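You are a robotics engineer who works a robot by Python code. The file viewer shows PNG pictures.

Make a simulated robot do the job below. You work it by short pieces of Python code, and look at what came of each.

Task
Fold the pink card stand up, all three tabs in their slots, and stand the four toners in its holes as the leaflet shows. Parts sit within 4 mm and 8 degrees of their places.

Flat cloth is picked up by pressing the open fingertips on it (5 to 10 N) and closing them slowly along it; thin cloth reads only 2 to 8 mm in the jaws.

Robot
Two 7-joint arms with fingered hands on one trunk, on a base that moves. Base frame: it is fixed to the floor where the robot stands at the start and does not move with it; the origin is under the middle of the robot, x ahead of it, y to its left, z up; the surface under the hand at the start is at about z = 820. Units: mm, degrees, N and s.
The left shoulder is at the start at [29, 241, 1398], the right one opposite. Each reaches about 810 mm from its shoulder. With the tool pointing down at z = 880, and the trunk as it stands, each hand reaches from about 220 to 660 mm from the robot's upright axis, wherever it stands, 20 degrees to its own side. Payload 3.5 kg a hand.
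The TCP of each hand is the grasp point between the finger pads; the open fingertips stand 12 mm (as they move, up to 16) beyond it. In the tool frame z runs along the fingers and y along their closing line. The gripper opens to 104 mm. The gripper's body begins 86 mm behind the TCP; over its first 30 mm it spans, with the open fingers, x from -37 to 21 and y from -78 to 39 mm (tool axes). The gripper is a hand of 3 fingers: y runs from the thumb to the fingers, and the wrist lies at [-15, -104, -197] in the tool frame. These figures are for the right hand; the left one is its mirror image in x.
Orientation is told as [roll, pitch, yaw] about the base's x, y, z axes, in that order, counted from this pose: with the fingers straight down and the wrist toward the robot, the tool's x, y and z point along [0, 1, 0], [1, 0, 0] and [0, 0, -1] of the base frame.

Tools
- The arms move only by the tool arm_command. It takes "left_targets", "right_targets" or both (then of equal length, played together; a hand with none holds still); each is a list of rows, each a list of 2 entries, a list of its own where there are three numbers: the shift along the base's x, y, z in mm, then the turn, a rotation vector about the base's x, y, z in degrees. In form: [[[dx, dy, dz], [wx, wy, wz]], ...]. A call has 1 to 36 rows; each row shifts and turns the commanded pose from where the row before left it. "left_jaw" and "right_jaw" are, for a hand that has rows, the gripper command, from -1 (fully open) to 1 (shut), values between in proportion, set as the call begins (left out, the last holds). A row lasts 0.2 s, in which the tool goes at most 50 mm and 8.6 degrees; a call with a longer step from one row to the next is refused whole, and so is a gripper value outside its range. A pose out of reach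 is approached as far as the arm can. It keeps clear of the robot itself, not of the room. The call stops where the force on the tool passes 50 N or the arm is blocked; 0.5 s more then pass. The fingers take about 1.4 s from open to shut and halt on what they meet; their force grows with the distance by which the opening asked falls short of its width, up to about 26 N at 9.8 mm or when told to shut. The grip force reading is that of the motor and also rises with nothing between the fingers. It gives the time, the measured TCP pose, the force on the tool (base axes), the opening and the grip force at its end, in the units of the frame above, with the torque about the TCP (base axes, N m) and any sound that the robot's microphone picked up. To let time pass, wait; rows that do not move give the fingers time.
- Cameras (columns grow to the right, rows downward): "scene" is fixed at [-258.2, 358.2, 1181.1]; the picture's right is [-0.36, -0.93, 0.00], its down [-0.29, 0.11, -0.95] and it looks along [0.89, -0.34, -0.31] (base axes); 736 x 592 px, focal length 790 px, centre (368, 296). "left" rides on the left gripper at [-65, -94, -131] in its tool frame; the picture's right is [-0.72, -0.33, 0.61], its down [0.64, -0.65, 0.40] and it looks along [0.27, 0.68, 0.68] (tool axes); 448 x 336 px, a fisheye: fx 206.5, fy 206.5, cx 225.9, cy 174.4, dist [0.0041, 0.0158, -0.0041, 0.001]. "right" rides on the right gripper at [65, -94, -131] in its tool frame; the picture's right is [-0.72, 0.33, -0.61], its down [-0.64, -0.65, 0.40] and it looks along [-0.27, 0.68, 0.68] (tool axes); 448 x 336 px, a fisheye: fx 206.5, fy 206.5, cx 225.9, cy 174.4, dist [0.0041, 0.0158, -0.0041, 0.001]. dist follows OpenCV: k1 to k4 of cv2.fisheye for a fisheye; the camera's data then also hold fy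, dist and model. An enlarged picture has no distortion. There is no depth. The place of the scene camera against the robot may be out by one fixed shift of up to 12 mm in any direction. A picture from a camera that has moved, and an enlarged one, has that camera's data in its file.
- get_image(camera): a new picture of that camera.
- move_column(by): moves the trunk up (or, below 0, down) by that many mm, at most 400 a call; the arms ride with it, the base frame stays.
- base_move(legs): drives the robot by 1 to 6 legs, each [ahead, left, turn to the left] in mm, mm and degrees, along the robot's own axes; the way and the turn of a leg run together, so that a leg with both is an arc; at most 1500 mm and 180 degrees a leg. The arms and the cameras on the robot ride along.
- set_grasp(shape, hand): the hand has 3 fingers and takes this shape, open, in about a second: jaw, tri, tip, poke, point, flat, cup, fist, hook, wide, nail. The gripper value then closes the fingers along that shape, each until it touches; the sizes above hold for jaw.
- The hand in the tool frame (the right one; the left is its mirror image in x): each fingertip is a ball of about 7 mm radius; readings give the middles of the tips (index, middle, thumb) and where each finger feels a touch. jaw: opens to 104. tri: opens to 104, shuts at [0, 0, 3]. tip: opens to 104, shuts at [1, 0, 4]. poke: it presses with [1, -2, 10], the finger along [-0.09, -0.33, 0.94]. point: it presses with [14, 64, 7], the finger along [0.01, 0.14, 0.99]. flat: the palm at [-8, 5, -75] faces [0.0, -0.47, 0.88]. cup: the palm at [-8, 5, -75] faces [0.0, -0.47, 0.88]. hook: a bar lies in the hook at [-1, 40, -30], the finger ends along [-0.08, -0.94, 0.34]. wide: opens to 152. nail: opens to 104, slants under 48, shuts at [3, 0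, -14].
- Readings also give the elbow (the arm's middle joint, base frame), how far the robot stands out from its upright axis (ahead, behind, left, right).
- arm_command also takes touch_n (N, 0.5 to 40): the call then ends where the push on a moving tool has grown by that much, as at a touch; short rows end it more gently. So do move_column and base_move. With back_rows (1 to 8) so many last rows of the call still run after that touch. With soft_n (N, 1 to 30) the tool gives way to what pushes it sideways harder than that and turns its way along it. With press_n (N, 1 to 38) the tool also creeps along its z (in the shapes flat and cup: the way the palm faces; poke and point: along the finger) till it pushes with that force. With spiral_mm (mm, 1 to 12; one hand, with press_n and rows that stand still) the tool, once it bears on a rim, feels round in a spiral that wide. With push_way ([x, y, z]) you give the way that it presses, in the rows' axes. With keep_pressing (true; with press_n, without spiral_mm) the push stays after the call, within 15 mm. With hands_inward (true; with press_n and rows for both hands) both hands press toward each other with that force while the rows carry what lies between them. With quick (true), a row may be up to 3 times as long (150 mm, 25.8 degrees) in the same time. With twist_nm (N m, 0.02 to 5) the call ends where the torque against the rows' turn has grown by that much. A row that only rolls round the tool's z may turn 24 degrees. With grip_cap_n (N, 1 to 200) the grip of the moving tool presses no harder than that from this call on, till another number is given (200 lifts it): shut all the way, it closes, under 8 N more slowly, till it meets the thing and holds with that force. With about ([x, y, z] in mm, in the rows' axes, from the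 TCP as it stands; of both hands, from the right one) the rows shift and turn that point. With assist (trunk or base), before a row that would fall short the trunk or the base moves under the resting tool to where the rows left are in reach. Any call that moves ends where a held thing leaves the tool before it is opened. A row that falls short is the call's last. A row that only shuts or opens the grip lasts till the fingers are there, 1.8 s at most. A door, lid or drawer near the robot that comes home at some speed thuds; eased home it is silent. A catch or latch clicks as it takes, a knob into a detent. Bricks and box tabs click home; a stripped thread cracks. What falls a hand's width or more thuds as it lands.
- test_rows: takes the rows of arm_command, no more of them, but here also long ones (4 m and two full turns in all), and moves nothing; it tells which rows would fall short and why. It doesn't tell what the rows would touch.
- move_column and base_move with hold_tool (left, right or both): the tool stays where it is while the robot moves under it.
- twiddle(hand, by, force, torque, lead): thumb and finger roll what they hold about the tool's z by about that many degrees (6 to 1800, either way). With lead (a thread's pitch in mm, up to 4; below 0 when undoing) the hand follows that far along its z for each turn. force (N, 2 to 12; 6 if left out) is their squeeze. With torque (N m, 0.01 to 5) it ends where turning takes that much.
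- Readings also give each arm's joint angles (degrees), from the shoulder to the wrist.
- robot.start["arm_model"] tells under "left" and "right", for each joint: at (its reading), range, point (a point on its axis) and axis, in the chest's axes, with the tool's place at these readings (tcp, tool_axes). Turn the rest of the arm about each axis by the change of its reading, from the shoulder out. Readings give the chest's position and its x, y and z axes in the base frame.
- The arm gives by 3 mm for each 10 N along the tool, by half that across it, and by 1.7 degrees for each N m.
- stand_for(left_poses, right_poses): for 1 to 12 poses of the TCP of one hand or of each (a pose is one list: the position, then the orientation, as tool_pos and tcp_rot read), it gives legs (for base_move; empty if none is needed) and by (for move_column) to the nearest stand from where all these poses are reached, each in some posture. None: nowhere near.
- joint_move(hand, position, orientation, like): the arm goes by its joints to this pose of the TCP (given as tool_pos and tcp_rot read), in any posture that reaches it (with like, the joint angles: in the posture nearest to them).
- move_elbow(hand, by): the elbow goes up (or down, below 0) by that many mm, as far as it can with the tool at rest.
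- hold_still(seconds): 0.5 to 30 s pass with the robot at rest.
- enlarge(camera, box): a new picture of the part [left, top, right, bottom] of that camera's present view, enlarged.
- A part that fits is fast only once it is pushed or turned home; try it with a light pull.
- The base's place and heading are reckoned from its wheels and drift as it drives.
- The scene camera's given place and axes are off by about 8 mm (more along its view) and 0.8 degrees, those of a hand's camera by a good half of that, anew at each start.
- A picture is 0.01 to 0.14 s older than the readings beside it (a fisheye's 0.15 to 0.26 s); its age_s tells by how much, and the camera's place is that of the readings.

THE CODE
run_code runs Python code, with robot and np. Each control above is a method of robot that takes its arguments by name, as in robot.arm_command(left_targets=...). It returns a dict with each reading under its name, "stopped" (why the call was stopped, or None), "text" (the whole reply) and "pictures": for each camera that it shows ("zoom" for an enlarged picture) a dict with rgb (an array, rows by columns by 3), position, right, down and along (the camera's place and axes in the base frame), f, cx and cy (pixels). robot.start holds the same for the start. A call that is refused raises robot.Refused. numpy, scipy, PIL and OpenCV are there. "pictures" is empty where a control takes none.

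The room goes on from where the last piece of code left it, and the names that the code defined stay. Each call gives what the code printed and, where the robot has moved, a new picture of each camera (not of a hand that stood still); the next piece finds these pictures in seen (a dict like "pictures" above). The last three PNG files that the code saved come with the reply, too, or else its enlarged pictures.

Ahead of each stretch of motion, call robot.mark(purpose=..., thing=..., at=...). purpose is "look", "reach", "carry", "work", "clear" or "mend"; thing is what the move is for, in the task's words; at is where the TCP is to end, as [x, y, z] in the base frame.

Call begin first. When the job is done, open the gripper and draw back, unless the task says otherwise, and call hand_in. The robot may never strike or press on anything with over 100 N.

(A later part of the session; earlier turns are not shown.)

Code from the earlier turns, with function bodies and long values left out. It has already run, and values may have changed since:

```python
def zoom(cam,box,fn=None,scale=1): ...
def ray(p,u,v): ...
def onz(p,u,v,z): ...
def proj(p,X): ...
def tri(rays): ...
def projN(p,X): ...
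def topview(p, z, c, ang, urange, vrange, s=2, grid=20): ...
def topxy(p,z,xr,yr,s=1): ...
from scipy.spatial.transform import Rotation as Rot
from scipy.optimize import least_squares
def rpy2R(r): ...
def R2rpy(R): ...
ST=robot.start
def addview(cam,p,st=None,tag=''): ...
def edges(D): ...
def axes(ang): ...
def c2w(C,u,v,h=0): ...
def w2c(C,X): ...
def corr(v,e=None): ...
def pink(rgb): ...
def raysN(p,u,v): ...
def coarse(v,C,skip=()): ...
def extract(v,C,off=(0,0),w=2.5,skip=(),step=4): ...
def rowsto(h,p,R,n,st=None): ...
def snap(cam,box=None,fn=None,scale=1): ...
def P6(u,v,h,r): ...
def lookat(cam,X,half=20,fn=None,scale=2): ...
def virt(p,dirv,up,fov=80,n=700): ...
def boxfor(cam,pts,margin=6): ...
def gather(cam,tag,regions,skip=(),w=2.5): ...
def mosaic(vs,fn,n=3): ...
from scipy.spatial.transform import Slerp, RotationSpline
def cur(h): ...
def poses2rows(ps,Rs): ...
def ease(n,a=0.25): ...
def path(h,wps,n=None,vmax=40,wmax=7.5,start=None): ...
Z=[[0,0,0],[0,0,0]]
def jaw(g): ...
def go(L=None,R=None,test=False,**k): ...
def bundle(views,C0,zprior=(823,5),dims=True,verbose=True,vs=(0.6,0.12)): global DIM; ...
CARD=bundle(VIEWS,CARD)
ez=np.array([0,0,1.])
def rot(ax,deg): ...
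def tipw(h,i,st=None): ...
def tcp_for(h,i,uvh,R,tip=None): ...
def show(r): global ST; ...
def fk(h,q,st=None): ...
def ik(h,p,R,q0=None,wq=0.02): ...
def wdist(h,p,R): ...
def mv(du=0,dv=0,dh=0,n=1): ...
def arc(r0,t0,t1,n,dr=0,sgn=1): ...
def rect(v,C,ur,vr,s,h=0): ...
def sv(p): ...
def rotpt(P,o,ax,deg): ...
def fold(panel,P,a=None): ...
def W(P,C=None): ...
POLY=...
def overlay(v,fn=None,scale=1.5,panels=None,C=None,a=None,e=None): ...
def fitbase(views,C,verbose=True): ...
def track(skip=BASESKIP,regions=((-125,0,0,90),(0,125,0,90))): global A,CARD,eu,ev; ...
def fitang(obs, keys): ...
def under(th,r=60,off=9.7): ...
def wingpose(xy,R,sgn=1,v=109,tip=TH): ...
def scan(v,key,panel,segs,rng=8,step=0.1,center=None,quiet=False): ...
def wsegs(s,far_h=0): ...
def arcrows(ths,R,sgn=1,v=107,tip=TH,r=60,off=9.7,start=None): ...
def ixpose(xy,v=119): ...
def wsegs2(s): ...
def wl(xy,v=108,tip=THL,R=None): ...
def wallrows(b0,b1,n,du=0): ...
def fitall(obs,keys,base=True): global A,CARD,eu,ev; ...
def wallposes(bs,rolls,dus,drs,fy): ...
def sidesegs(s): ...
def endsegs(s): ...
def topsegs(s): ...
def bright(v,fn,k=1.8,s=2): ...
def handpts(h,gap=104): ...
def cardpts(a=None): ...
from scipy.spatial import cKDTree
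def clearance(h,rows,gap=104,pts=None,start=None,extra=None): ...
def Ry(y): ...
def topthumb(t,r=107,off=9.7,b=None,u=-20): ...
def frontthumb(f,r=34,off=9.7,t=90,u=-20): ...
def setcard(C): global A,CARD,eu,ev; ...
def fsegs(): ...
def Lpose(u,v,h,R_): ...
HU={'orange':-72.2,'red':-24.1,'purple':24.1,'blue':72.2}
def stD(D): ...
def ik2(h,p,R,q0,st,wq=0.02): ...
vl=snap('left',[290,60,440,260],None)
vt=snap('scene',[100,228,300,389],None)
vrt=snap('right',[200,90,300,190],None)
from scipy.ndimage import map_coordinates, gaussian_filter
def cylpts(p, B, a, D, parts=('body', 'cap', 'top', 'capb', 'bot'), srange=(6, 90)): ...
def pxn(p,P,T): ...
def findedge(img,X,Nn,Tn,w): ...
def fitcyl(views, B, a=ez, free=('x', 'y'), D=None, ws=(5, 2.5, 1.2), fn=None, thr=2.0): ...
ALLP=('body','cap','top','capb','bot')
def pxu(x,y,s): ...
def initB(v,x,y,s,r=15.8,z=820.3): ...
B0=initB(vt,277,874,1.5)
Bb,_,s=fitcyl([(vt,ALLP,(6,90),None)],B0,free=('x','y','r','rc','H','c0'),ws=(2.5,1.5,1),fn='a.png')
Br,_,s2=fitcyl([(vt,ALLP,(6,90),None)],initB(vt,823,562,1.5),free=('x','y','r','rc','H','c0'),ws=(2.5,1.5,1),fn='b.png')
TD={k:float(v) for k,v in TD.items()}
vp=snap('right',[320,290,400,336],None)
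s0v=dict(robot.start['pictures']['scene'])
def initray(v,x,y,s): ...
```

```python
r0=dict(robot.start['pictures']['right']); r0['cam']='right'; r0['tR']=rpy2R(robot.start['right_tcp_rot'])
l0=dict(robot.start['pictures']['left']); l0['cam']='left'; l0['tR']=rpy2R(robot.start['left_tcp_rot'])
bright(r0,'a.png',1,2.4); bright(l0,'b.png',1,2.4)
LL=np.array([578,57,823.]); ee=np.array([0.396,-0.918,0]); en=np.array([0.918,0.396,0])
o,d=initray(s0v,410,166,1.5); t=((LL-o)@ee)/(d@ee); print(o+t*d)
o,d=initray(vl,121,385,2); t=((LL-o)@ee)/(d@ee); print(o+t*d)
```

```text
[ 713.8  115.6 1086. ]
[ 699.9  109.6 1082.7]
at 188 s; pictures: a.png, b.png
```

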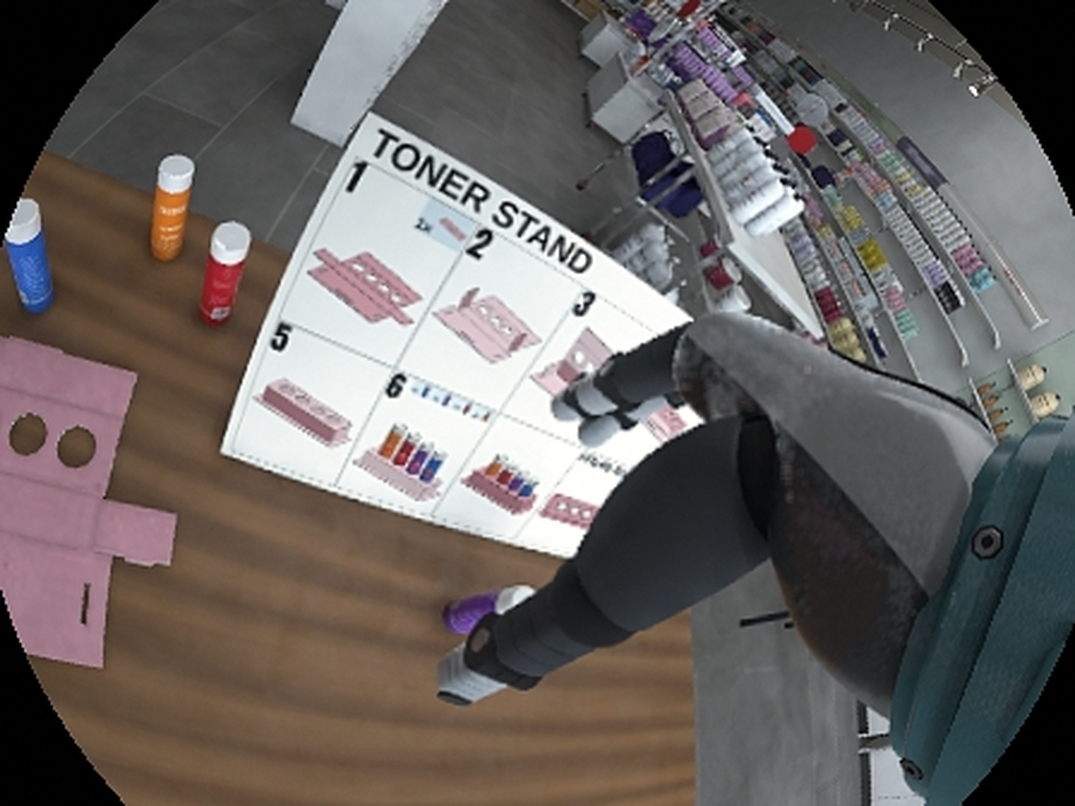

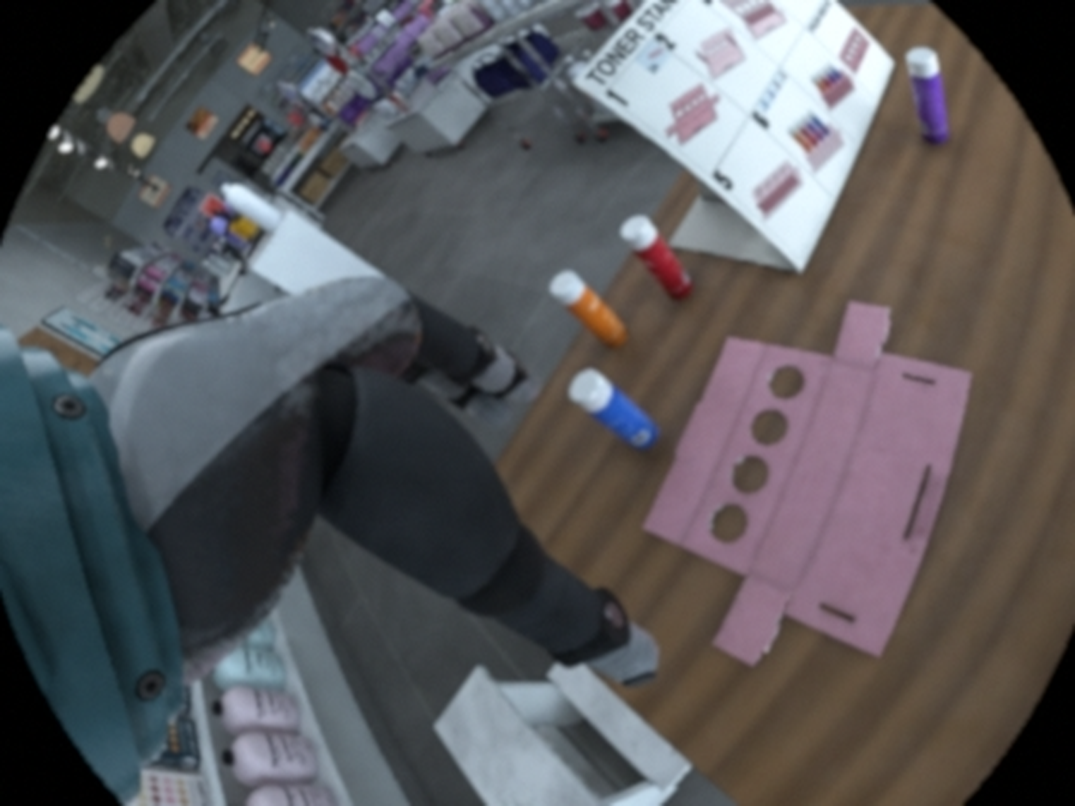

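```python
TL,e1_=tri([initray(s0v,410,166,1.5),initray(r0,370,112,2.4),initray(l0,575,84,2.4)]); print(TL,e1_)
LL,e1_=tri([initray(s0v,533,512,1.5),initray(r0,221,452,2.4),initray(l0,801,270,2.4)]); print(LL,e1_)
LR,e1_=tri([initray(vp,176,208,2),initray(l0,894,64,2.4),initray(vl,386,328,2)]); print(LR,e1_)
LEAF=np.array([LL+(TL-LL)*a+(LR-LL)*c for a in np.linspace(0,1,40) for c in np.linspace(0,1,60)])
BT={'blue':np.array([553.3,302.7,820]),'orange':np.array([692.7,263.4,820]),'red':np.array([680.5,165.8,820]),'purple':np.array([593.5,-219,820])}
def hole(n):
    return W(fold('t',[(HU[n],169.85,-3)]))[0]
for n in HU: print(n,hole(n),w2c(CARD,hole(n)))
ZG=820+115.5-15   # TCP 15 mm under the top
def mind(h,p,R_,pts,gap=60):
    H=handpts(h,gap); return (cKDTree(pts).query(p+H[:,:3]@R_.T)[0]-H[:,3]).min()
for yaw in(10,0,-10,-20): print('red yaw',yaw,mind('left',np.r_[BT['red'][:2],ZG],rpy2R([0,0,yaw]),LEAF),mind('left',np.r_[BT['red'][:2],ZG+40],rpy2R([0,0,yaw]),LEAF),wdist('left',np.r_[BT['red'][:2],ZG],rpy2R([0,0,yaw])))
for yaw in(0,15,28): print('purple yaw',yaw,mind('right',np.r_[BT['purple'][:2],ZG],rpy2R([0,0,yaw]),LEAF),mind('right',np.r_[BT['purple'][:2],ZG+50],rpy2R([0,0,yaw]),LEAF),wdist('right',np.r_[BT['purple'][:2],ZG],rpy2R([0,0,yaw])))
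for yaw in(10,0,-10,-20): print('orange yaw',yaw,wdist('left',np.r_[BT['orange'][:2],ZG],rpy2R([0,0,yaw])))
for n,h,ys in(('blue','left',(10,0,-10,-20)),('red','left',(0,-10,-20)),('orange','left',(-20,-30,-40,-50)),('purple','right',(20,28,40))):
    print(n,[(y,round(wdist(h,np.r_[hole(n)[:2],ZG+57],rpy2R([0,0,y])))) for y in ys])
```

```text
[ 716.   115.2 1085.8] [0.17519380686800998, 1.1167240817383641, 1.070732332260355]
[579.1  58.3 823.6] [1.9918718726126017, 1.751048220203239, 2.5437327967195116]
[ 729.7 -320.3  831.6] [2.480492309022077, 1.4045562916401433, 1.6391947388243246]
orange [319.3 220.9 869.6] [-72.2  53.2  46.6]
red [342.4 178.7 869.6] [-24.1  53.2  46.6]
purple [365.5 136.4 869.6] [24.1 53.2 46.6]
blue [388.6  94.2 869.6] [72.2 53.2 46.6]
red yaw 10 48.293583201631336 42.719766209759726 571.2734904512084
red yaw 0 46.684933013172824 40.78487925373733 570.048715583153
red yaw -10 44.87262580203145 38.698385972002086 572.4165205471216
red yaw -20 42.89756006965794 34.675513597648134 578.2617152383045
purple yaw 0 81.76732404136365 106.33040208144128 485.90529531875086
purple yaw 15 81.02071111747073 105.62739180798496 493.0750132462186
purple yaw 28 80.48501491314536 105.1023029715214 505.18339654793215
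orange yaw 10 577.8920702699389
orange yaw 0 579.7896733626794
orange yaw -10 585.1871677508456
orange yaw -20 593.8283054954385
blue [(10, 313), (0, 306), (-10, 302), (-20, 302)]
red [(0, 241), (-10, 242), (-20, 247)]
orange [(-20, 229), (-30, 240), (-40, 253), (-50, 268)]
purple [(20, 422), (28, 417), (40, 414)]
at 188 s; pictures: none, as the robot has not moved
```

```python
ZG=820+108.5
def gpose(h,B,R_,dz=0,zg=None):
    off=np.array([1.5 if h=='left' else -1.5,0.8,3.5])   # toner axis at the fingertips, tool frame
    c=np.array([B[0],B[1],B[2]+105+dz]); return c-R_@off,R_
RB=rpy2R([0,0,-5])
pre=gpose('left',BT['blue'],RB,32)
pl,Rl=cur('left'); pr,Rr=cur('right')
rowsL=path('left',[(np.array([500,306,992.]),rpy2R([0,0,-9])),pre],n=8)
Rw=rpy2R([0,0,40])
rowsR=path('right',[(pr+np.array([18,-55,25]),rpy2R([0,-7,31])),(np.array([440,-110,975.]),Rw)],n=9)
print(max(np.linalg.norm(r_[0]) for r_ in rowsR))
go(L=rowsL,R=rowsR,test=True)
print(clearance('right',rowsR))
```

```text
41.29711246931605
every row is in reach
left fingertips at the last pose, as now bent (base frame): [[614.0, 284.0, 961.0], [546.0, 313.0, 1019.0], [582.0, 282.0, 988.0]]
right fingertips at the last pose, as now bent (base frame): [[479.0, -68.0, 973.0], [491.0, -80.0, 972.0], [394.0, -147.0, 975.0]]
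[29, 39, 55, 69, 81, 96, 119, 146, 167]
at 190 s; pictures: scene
```

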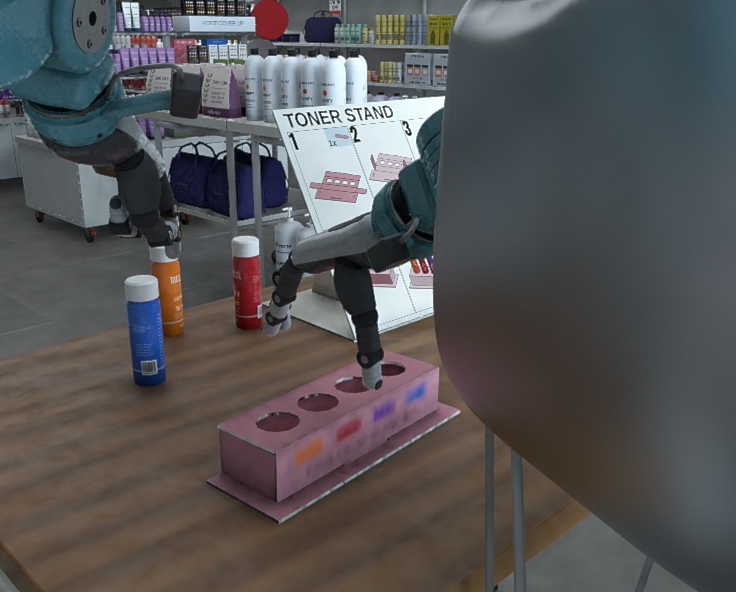

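```python
robot.mark(purpose='reach',thing='blue toner',at=gpose('left',BT['blue'],RB)[0].tolist())
r=robot.set_grasp(shape='jaw',hand='left'); show(r)
rowsL=path('left',[(np.array([500,306,992.]),rpy2R([0,0,-9])),pre],n=9)
r=go(L=rowsL,R=rowsR,left_jaw=jaw(62))
print(r['left_fingertips'])
vt=snap('scene',[70,200,280,400],None)
vlt=lookat('left',BT['blue']+70*ez,55)
B1,_,_=fitcyl([(vt,ALLP,(6,90),None)],BT['blue'],free=('x','y'),ws=(2,1.2,1),fn='a.png')
bright(vlt,'b.png',1.4,2)
```

```text
stopped: None t 190.7
left uvh [-128.   147.3  170.1] rot [0.0, 0.0, -19.9] F(uvz) [ 0.  -0.4  0.3] gap 94.2 gf 0.1 | index [-80.8 180.8 167.3] thumb [-165.7  111.5  166.1]
     q [-7.7, 60.9, 0.5, 130.8, 50.5, -64.2, 16.8]
right uvh [-11.   59.2  90.1] rot [-0.4, -10.2, 28.8] F(uvz) [ 0.  -0.1 -0.1] gap 96.7 gf 0.0 | index [-16.7 116.3  97.2] thumb [-11.3   1.3  78.1]
     q [45.5, -4.6, -89.6, 92.1, -1.5, -76.2, 68.8]
stopped: None t 193.0
left uvh [-30.3 296.9 138.3] rot [-0.2, 0.2, -4.9] F(uvz) [-0.7  0.4 -0.1] gap 62.4 gf 0.0 | index [ -4.  325.6 134.7] thumb [-52.  264.1 135.8]
     q [33.2, 36.3, -24.5, 92.5, 33.8, -70.2, 17.5]
right uvh [275.6   1.3 153.3] rot [0.0, -0.4, 40.0] F(uvz) [0.2 0.2 0.1] gap 96.7 gf 0.0 | index [258.8  56.5 150.6] thumb [286.7 -56.7 151.3]
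     q [60.1, 45.4, -76.7, 115.9, 44.9, -57.4, 33.5]
[[-6.0, 38.4, 3.5], [11.3, 37.8, 3.9], [0.0, -39.3, 2.7]]
left px [268.6 225. ]
fit {'x': 553.3, 'y': 303.49} n 63 med res mm 0.07
at 193 s; pictures: scene, right, left, a.png, b.png
```

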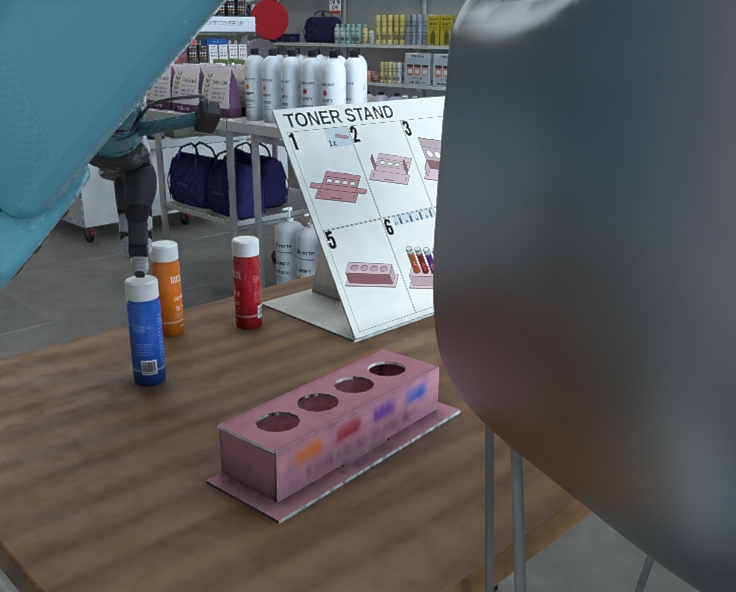

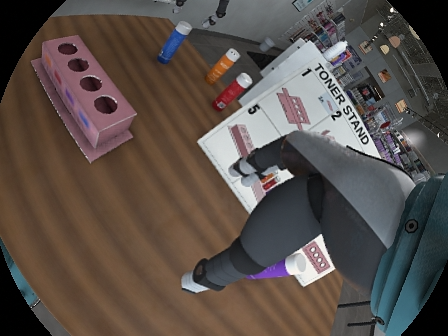

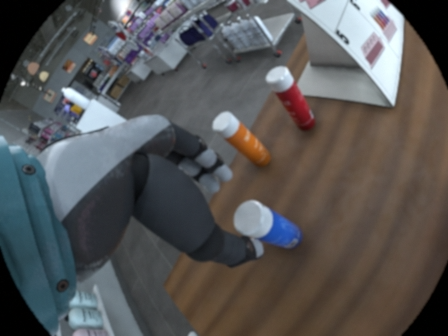

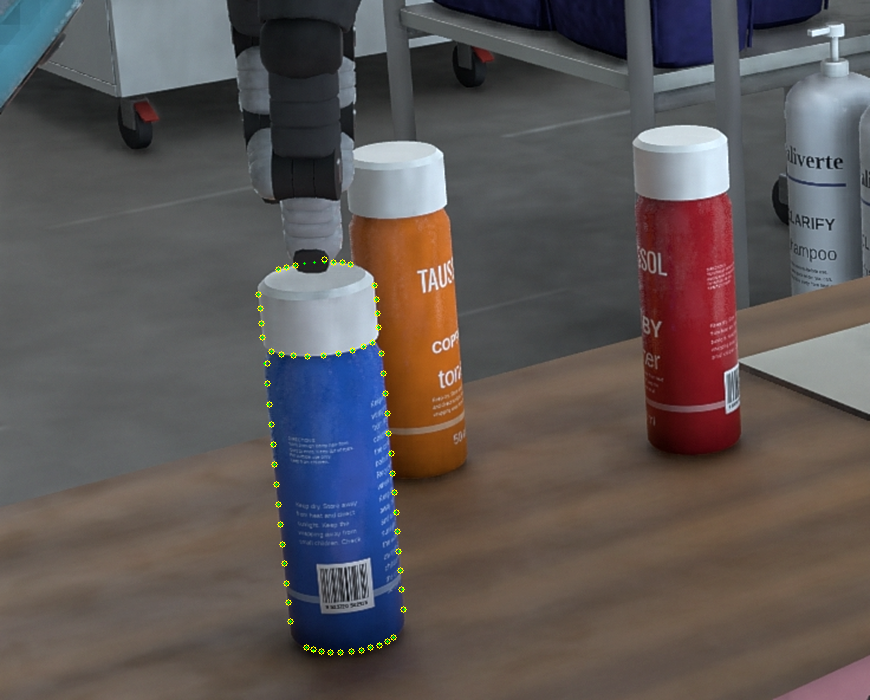

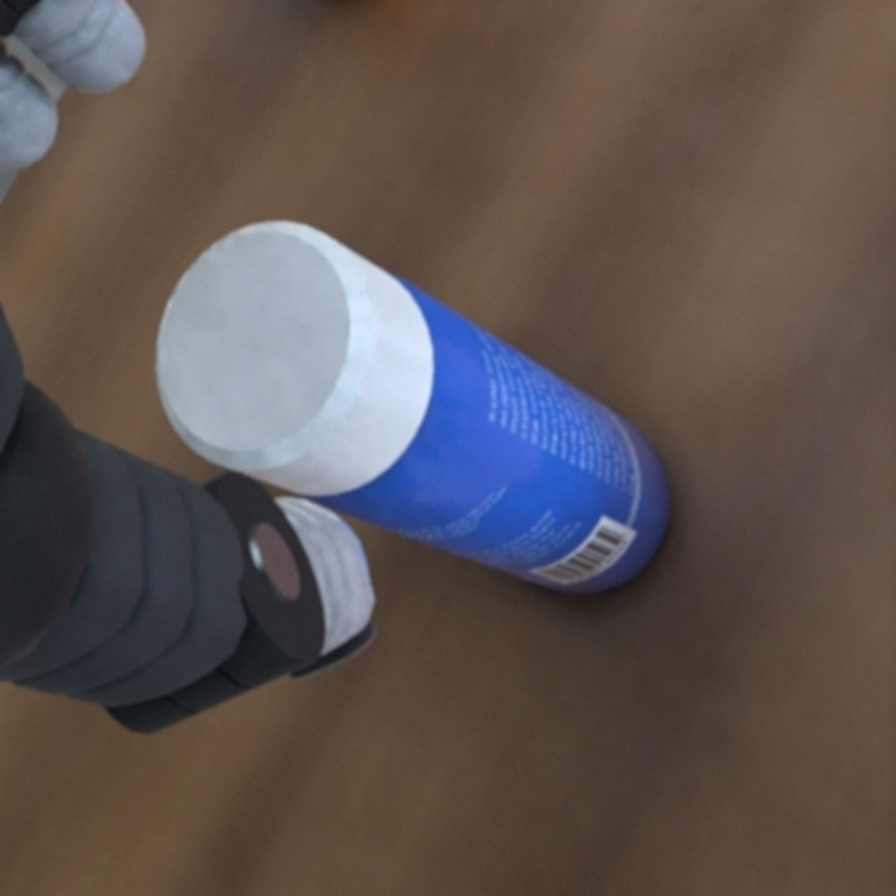

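```python
B2,a2,_=fitcyl([(vlt,('body','cap','capb','bot','top'),(6,90),None)],BT['blue'],free=('x','y','z'),ws=(3,2,1),fn='a.png')
pl,Rl=cur('left'); print('toner in tool (left cam)',Rl.T@(B2+105*ez-pl),'(scene)',Rl.T@(B1+105*ez-pl))
for i in range(3):
    print(i,(proj(corr(vt),tipw('left',i))+.5)*700/592,(proj(corr(vlt),tipw('left',i))+.5)*2)
```

```text
fit {'x': 550.55, 'y': 302.95, 'z': 821.41} n 65 med res mm 0.08
toner in tool (left cam) [ 1.8 -2.8 35. ] (scene) [ 2.6 -0.1 36.4]
0 [336.1 169.1] [90.2 24. ]
1 [277.7 175. ] [  4.5 106.5]
2 [319.4 236.5] [288.2 559.8]
at 193 s; pictures: a.png
```

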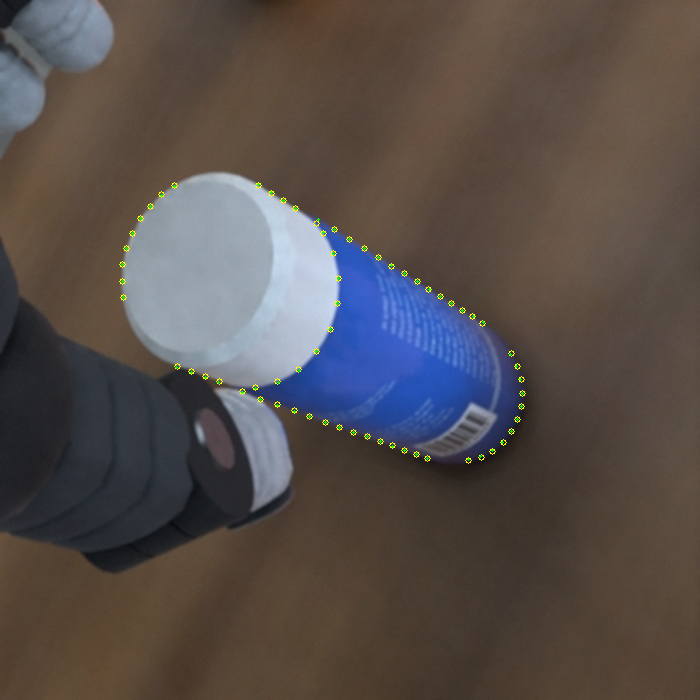

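```python
def line(d,n,w=None):
    e=np.diff(ease(n)); e=e/e.sum(); w=np.zeros(3) if w is None else np.array(w,float)
    return [[(np.array(d)*k).tolist(),(w*k).tolist()] for k in e]
print(ease(4))
d=Rl@np.array([-0.5,-2.5,0])+np.array([0,0,-32.5])
r=go(L=line(d,4))
r=go(L=[Z]*5,left_jaw=1.0,grip_cap_n=7)
print(r['left_fingertips'])
vt=snap('scene',[70,230,280,400],None)
B1,a1,_=fitcyl([(vt,('body','cap','capb','bot'),(6,90),None)],BT['blue'],free=('x','y','ax','ay'),ws=(2.5,1.2,1),fn='a.png')
```

```text
[0.  0.2 0.5 0.8 1. ]
stopped: None t 196.4
left uvh [-32.9 295.2 104.8] rot [-0.2, 0.1, -4.9] F(uvz) [-0.4  0.  -0.2] gap 62.4 gf 0.0 | index [ -6.6 323.9 101.3] thumb [-54.6 262.5 102.2]
     q [30.7, 35.2, -25.2, 89.3, 32.2, -65.2, 16.7]
right uvh [275.6   1.2 153.3] rot [0.0, -0.4, 40.0] F(uvz) [ 1.  -0.1  0.3] gap 96.7 gf 0.1 | index [258.8  56.4 150.6] thumb [286.7 -56.8 151.3]
     q [60.1, 45.4, -76.7, 115.9, 44.9, -57.5, 33.6]
stopped: None t 199.1
left uvh [-33.1 295.3 104.8] rot [-0.2, 0.1, -4.9] F(uvz) [ 0.2  0.7 -0.4] gap 25.6 gf 5.5 | index [-17.6 308.6 100.1] thumb [-46.2 275.7 102.3]
     q [30.7, 35.2, -25.2, 89.3, 32.2, -65.2, 16.7]
right uvh [275.6   1.2 153.3] rot [0.0, -0.4, 40.0] F(uvz) [-0.  -1.3  0.6] gap 96.7 gf 0.0 | index [258.8  56.4 150.6] thumb [286.7 -56.8 151.3]
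     q [60.1, 45.4, -76.7, 115.9, 44.9, -57.5, 33.6]
    left_mean force : [0.1, -0.11, 0.26]
    left_touch : [[-3.7, 14.6, 3.7], [7.6, 14.2, 4.2], [1.7, -17.9, 3.7]]
    right_mean force : [0.13, 0.19, -0.08]
[[-5.5, 19.6, 4.7], [10.8, 18.6, 4.1], [0.1, -23.6, 2.6]]
fit {'x': 552.62, 'y': 303.53, 'ax': -0.016, 'ay': 0.002} n 54 med res mm 0.06
at 199 s; pictures: scene, left, a.png
```

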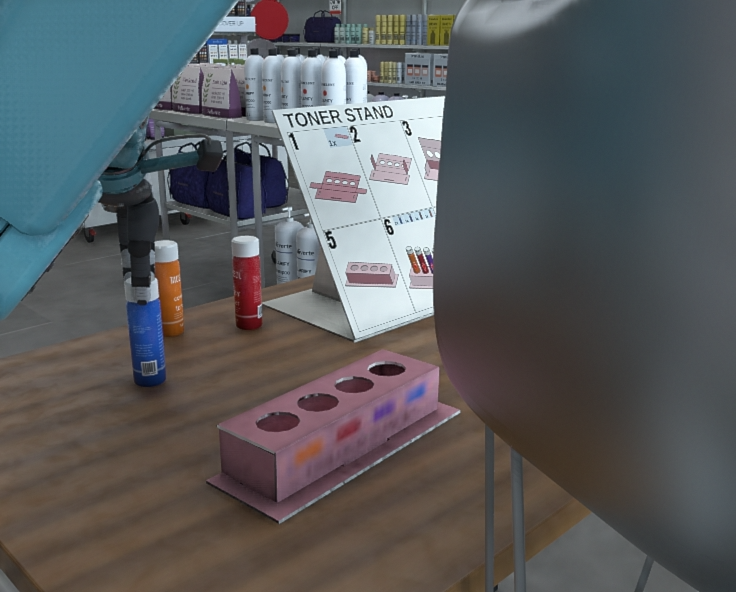

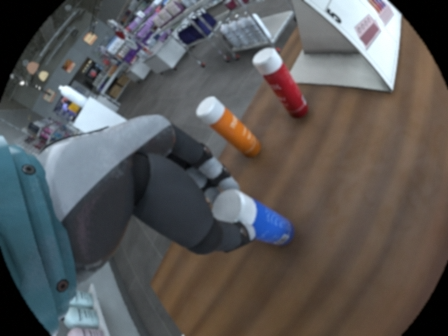

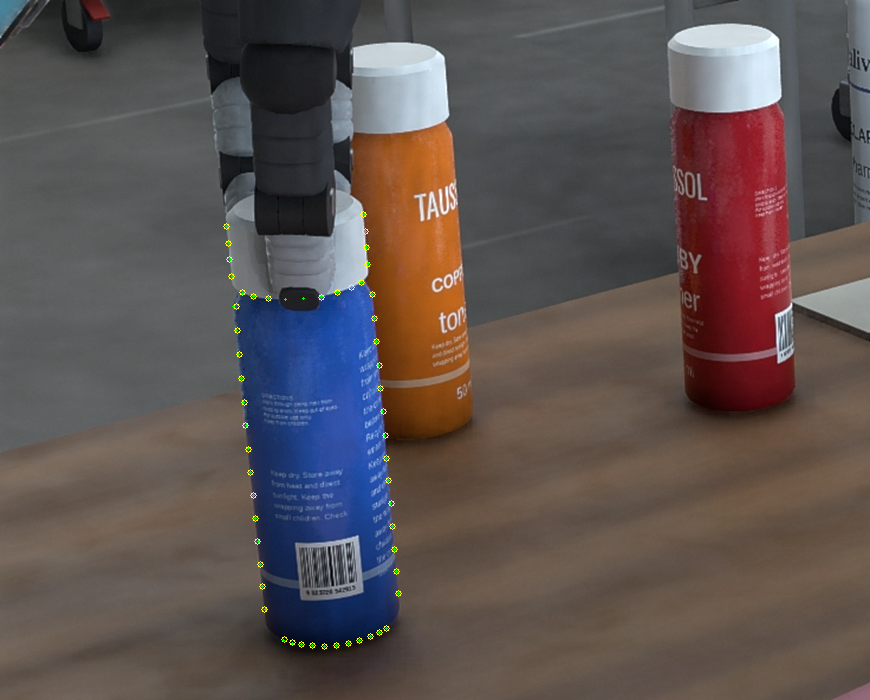

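```python
pl,Rl=cur('left')
def carry(h,name,Bnow,Rend,via=None,gapz=9,n=None):
    p,R_=cur(h); off=R_.T@(Bnow-p)           # toner foot in the tool frame
    tgt=hole(name)+gapz*ez
    feet=[Bnow+np.array([0,0,14.])+0.02*(tgt-Bnow)*[1,1,0]]+(via or [Bnow+0.3*(tgt-Bnow)*[1,1,0]+62*ez,Bnow+0.72*(tgt-Bnow)*[1,1,0]+72*ez])+[tgt]
    L=np.r_[0,np.cumsum([np.linalg.norm(b_-a_) for a_,b_ in zip([Bnow]+feet[:-1],feet)])]
    sl=Slerp([0,1],Rot.from_matrix([R_,Rend])); wps=[]
    for f_,l in zip(feet,L[1:]):
        Q=sl(float(np.clip(l/L[-1],0,1))).as_matrix(); wps.append((f_-Q@off,Q))
    rows=path(h,wps,n=n,vmax=33)
    P=p.copy();Q=R_.copy(); out=[]
    for d,w in rows:
        P=P+d; Q=Rot.from_rotvec(w,degrees=True).as_matrix()@Q; out.append(np.round(w2c(CARD,P+Q@off)).astype(int).tolist())
    print('foot path (u,v,h)',out)
    return rows,wps[-1][0]
rows,end=carry('left','blue',np.array([552.6,303.2,820]),Rl)
go(L=rows,test=True)
```

```text
foot path (u,v,h) [[-31, 295, 6], [-27, 286, 21], [-18, 264, 40], [-7, 239, 55], [4, 213, 61], [15, 187, 65], [27, 159, 67], [38, 132, 69], [50, 105, 68], [61, 79, 63], [69, 62, 58], [72, 53, 56]]
every row is in reach
left fingertips at the last pose, as now bent (base frame): [[404.0, 85.0, 983.0], [406.0, 102.0, 983.0], [362.0, 95.0, 984.0]]
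at 201 s; pictures: scene
```

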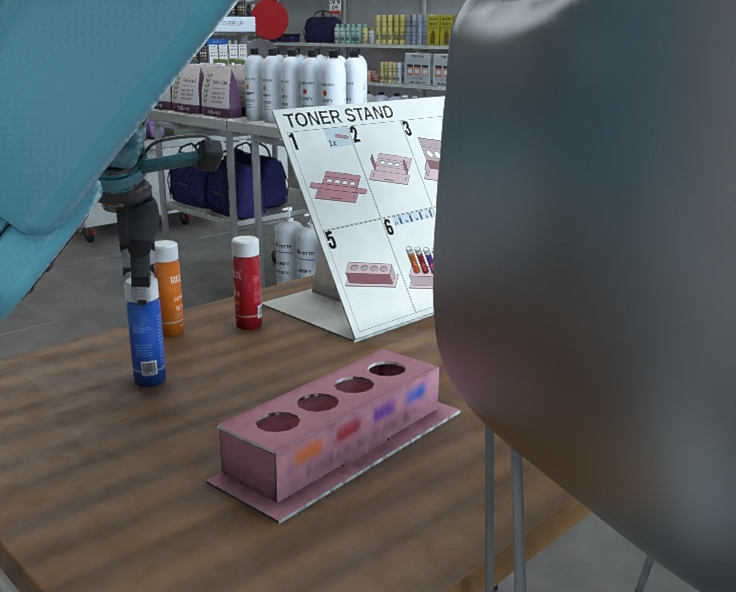

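```python
robot.mark(purpose='carry',thing='blue toner',at=(end-55.5*ez).tolist())
pl0,Rl0=cur('left'); offB=Rl0.T@(np.array([552.6,303.2,820])-pl0)
r=go(L=rows)
print(r['left_fingertips'])
pl,Rl=cur('left'); Bg=pl+Rl@offB
def views3(name,cams=('scene','left','right')):
    H=hole(name); pts=[H+np.array([dx,dy,dz]) for dx in(-30,30) for dy in(-30,30) for dz in(-8,125)]
    return [snap(c,boxfor(c,pts,3)) for c in cams]
V=views3('blue')
for v,fn in zip(V,('a.png','b.png','c.png')): overlay(v,fn,1.5 if v['cam']=='scene' else 2,panels=['t'])
```

```text
stopped: None t 204.2
left uvh [ 73.   49.4 163.6] rot [-0.2, 0.1, -4.9] F(uvz) [ 0.2 -0.5 -0.8] gap 26.4 gf 7.1 | index [ 88.4  62.6 158.9] thumb [ 60.5  28.9 160.7]
     q [23.8, 20.3, -45.3, 130.1, 3.9, -101.9, 45.8]
right uvh [275.5   1.2 153.3] rot [0.0, -0.4, 40.0] F(uvz) [-0.1 -0.4  0.4] gap 96.7 gf 0.0 | index [258.7  56.4 150.6] thumb [286.6 -56.8 151.3]
     q [60.1, 45.4, -76.7, 115.9, 44.9, -57.4, 33.6]
    left_touch : [[-4.1, 14.4, 4.1], [8.1, 13.8, 4.2], [0.0, -17.4, 2.8]]
[[-5.5, 19.6, 4.7], [10.9, 17.8, 3.7], [-0.9, -23.9, 3.0]]
at 205 s; pictures: scene, left, a.png, b.png, c.png
```

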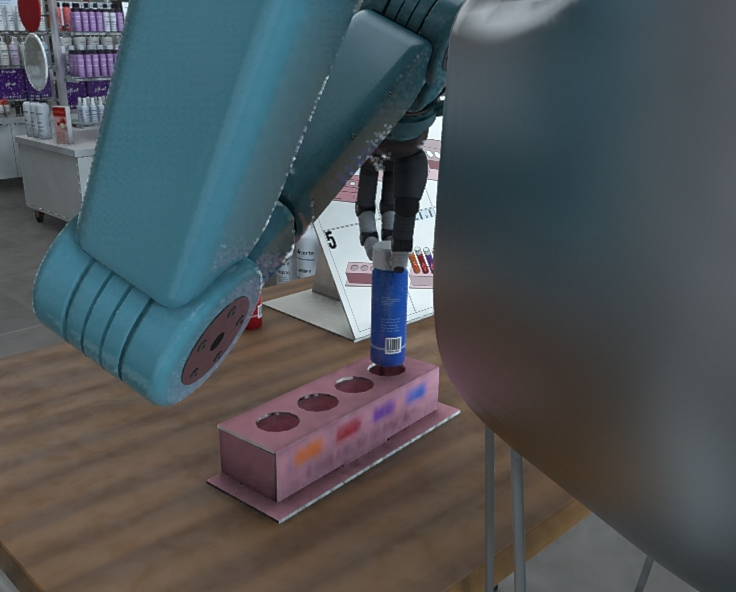

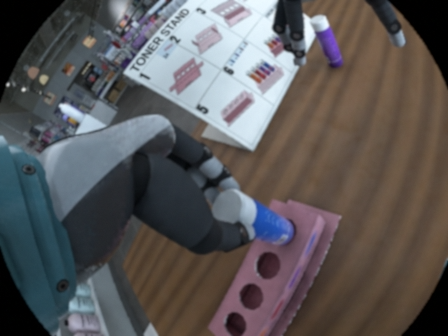

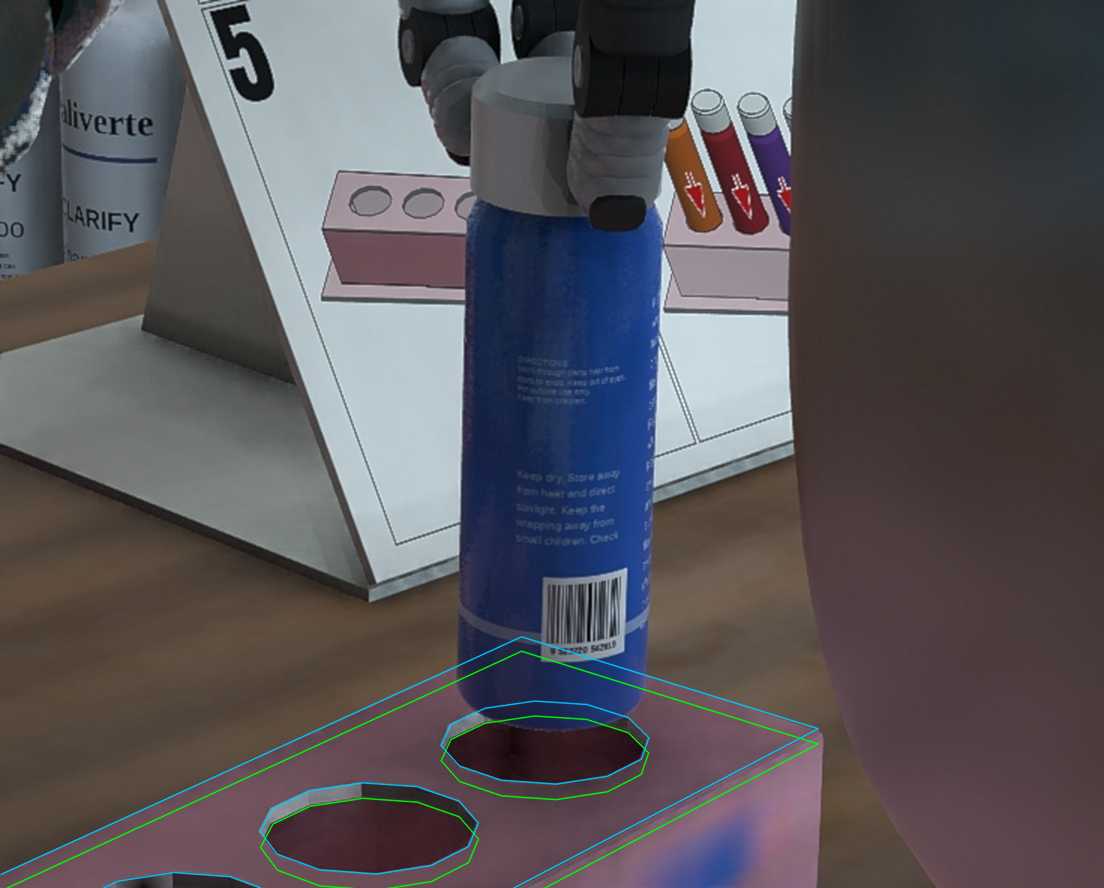

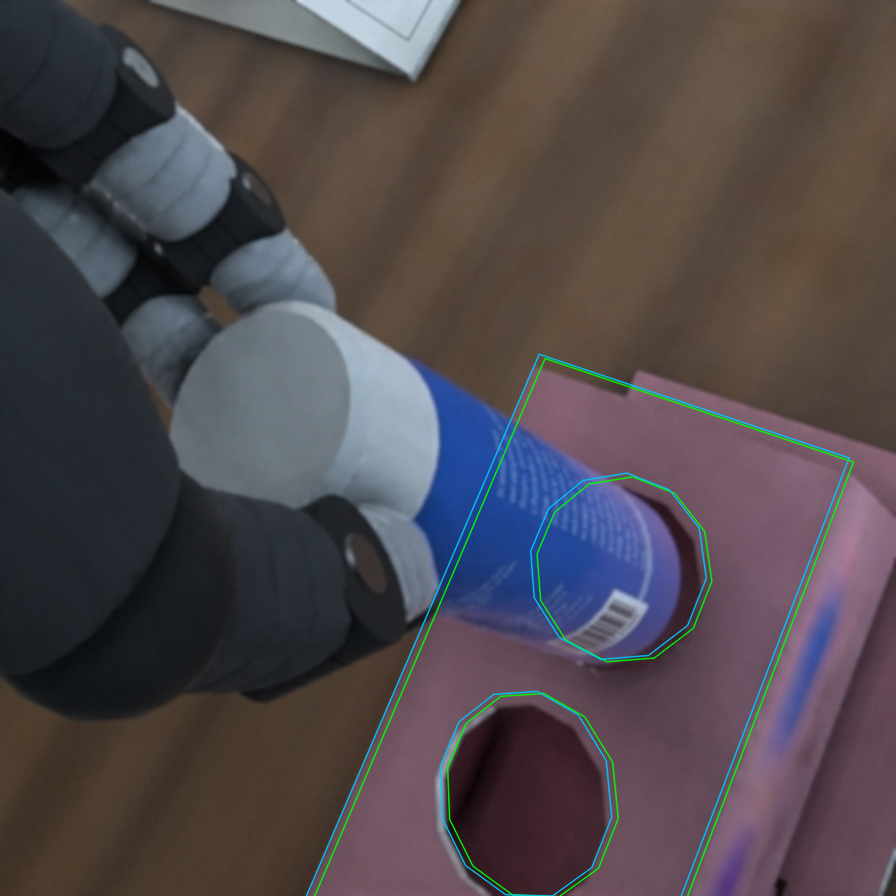

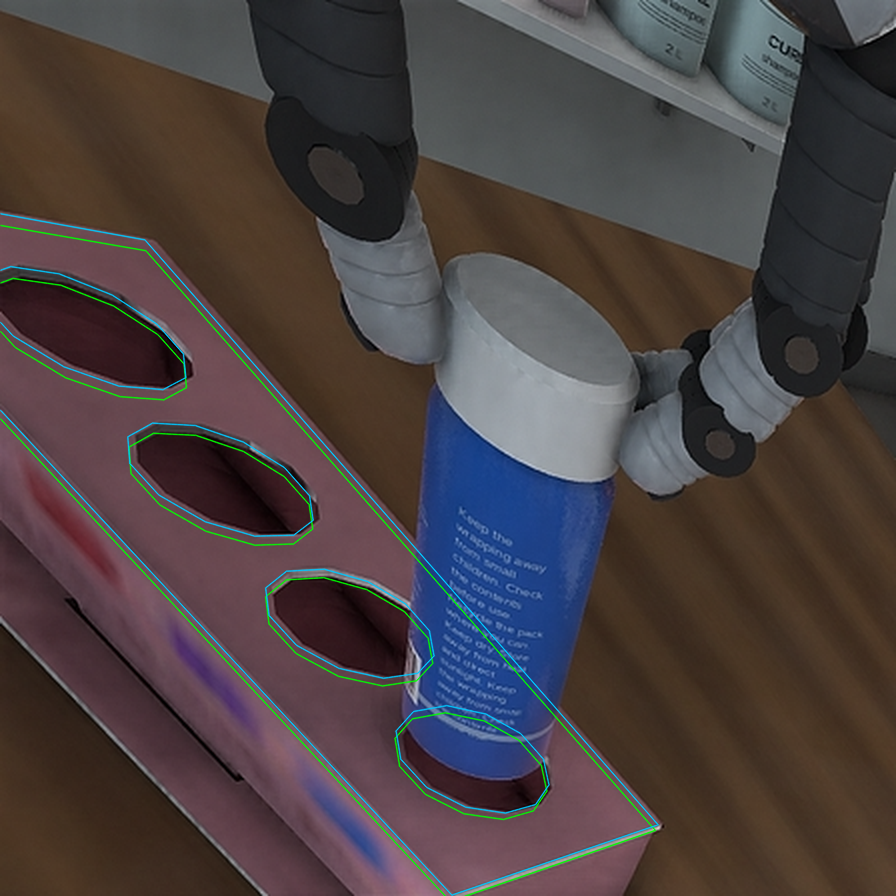

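```python
print('elbow',ST['left_elbow'])
def hidden(p,X,cyls):
    o=np.array(p['position']); out=np.zeros(len(X),bool)
    for B,a in cyls:
        for i,x in enumerate(X):
            d=o-x; d=d/np.linalg.norm(d); t=np.linspace(0,160,81)[:,None]; Q=x+t*d-B; s=Q@a; rr=np.linalg.norm(Q-s[:,None]*a,axis=1)
            out[i]|=((s>-1.5)&(s<118)&(rr<19)).any()
    return out
def register(v,cyls,names=None,ws=(2.0,1.0,0.6),fn=None):
    # shifts this one picture's camera so that the modelled hole rims lie on the seen ones
    P=[];T=[]
    for n,poly in zip(HU,POLY['t'][1:]):
        if names and n not in names: continue
        Q=W(fold('t',[(u,w,-3) for u,w in poly+poly[:1]]))
        for i in range(12):
            for k in(.3,.7): P.append(Q[i]*(1-k)+Q[i+1]*k); T.append((Q[i+1]-Q[i])/np.linalg.norm(Q[i+1]-Q[i]))
    P=np.array(P);T=np.array(T); p=corr(v)
    # only the rim's near side and flanks: there the card's face meets the dark inside
    cen=np.repeat([P[i:i+24].mean(0) for i in range(0,len(P),24)],24,0); nrm=P-cen; nrm/=np.linalg.norm(nrm,axis=1)[:,None]
    dv=p['position']-P; dv[:,2]=0; dv/=np.linalg.norm(dv,axis=1)[:,None]
    keep=((nrm*dv).sum(1)>0.0)&~hidden(p,P,cyls); P=P[keep];T=T[keep]
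    img=gaussian_filter(np.sqrt(v['rgb'].astype(float))*16,(0.8,0.8,0)); x=np.zeros(3); k=p['f']/np.linalg.norm(P.mean(0)-p['position'])
    for w in ws:
        X,Nn,Tn=pxn(p,P+x,T); o,g=findedge(img,X,Nn,Tn,max(2,w*k)); ok=g>2; E=X+o[:,None]*Nn
        so=least_squares(lambda x:np.r_[(((np.stack(projN(p,P+x),1)-E)*Nn).sum(1)/k)[ok],x*0.08],x,loss='cauchy',f_scale=0.25); x=so.x
    v2=dict(v); v2['position']=np.array(v['position'])-x
    print(v['cam'],'shift',np.round(x,2),'n',ok.sum(),'med',round(float(np.median(np.abs(so.fun[:-3]))),2))
    return v2
cy=[(Bg,ez)]
V2=[register(v,cy,names=('blue','purple')) for v in V]
PB=('body','cap','capb','bot')
Bf,af,_=fitcyl([(V2[0],PB,(6,90),None),(V2[2],PB,(6,90),None)],Bg,free=('x','y','z','ax','ay'),ws=(2.5,1.2,0.8),fn='a.png')
print('foot-hole',Bf-hole('blue'),'by kinematics',Bg-hole('blue'))
Bf3,af3,_=fitcyl([(V2[0],PB,(6,90),None),(V2[1],('body','capb','bot'),(6,70),None),(V2[2],PB,(6,90),None)],Bf,af,free=('x','y','z','ax','ay'),ws=(1.5,1.0,0.8),fn='b.png')
print('3 views',Bf3-hole('blue'))
```

```text
elbow [162.3, 325.8, 1044.1]
scene shift [ 0.7 -0.  -0.2] n 24 med 0.0
left shift [-1.   2.6 -0.9] n 16 med 0.04
right shift [ 1.1 -0.4  1.2] n 20 med 0.04
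fit {'x': 385.46, 'y': 94.15, 'z': 878.95, 'ax': 0.007, 'ay': -0.021} n 104 med res mm 0.13
foot-hole [-3.1 -0.1  9.3] by kinematics [-1.  -2.   9.2]
fit {'x': 385.47, 'y': 93.91, 'z': 879.08, 'ax': 0.0, 'ay': -0.015} n 153 med res mm 0.17
3 views [-3.1 -0.3  9.4]
at 205 s; pictures: a.png
```

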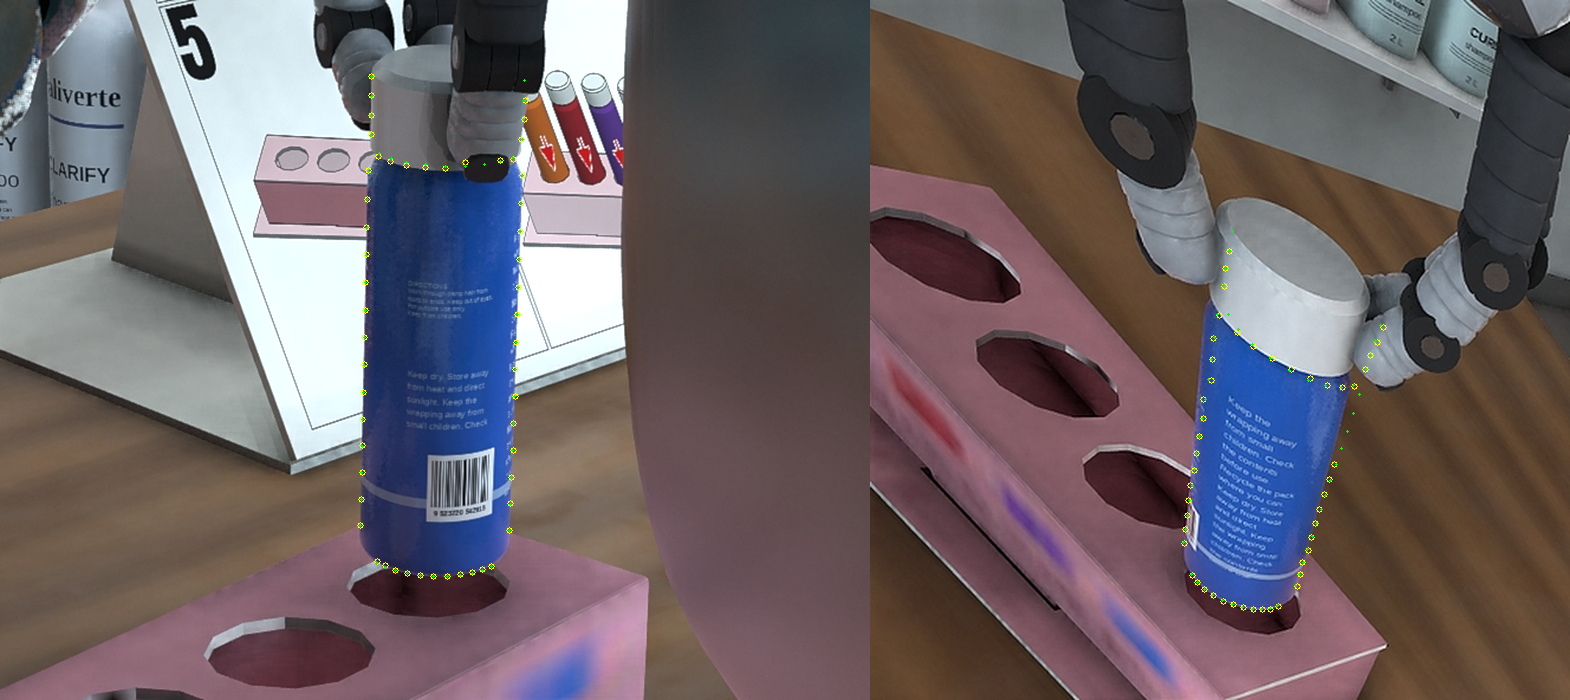

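```python
import io,contextlib
def score(views,B,a):
    tot=0
    for v,parts,sr,mask in views:
        img=gaussian_filter(np.sqrt(v['rgb'].astype(float))*16,(0.8,0.8,0)); p=corr(v); k=p['f']/np.linalg.norm(B+a*60-p['position'])
        P,T=cylpts(p,B,a,TD,parts,sr); X,Nn,Tn=pxn(p,P,T); o,g=findedge(img,X,Nn,Tn,max(1,0.35*k))
        if mask: g=g*np.array([mask(*q) for q in X])
        tot+=np.minimum(g,10).sum()
    return tot
def multifit(views,B,fn=None,free=('x','y','z','ax','ay')):
    best=[]
    with contextlib.redirect_stdout(io.StringIO()):
        for ax,ay in((0,0),(-.03,0),(.03,0),(0,.03),(0,-.03)):
            for dx in(0,-2.5):
                B_,a_,_=fitcyl(views,B+np.array([dx,0,0]),[ax,ay,1],free=free,ws=(2.5,1.2,0.8)); best.append((score(views,B_,a_),B_,a_))
    best.sort(key=lambda t:-t[0]); print('scores',[round(t[0]) for t in best])
    return fitcyl(views,best[0][1],best[0][2],free=free,ws=(0.8,),fn=fn)[:2]
Bf,af=multifit([(V2[0],PB,(6,90),None),(V2[2],PB,(6,90),None)],Bf,'a.png')
print('foot-hole',Bf-hole('blue'),np.degrees(af[:2]))
```

```text
scores [1069, 1067, 1067, 1066, 1066, 1065, 1065, 846, 835, 817]
fit {'x': 386.02, 'y': 93.66, 'z': 879.34, 'ax': -0.025, 'ay': -0.004} n 109 med res mm 0.08
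foot-hole [-2.6 -0.5  9.7] [-1.4 -0.2]
at 205 s; pictures: a.png
```

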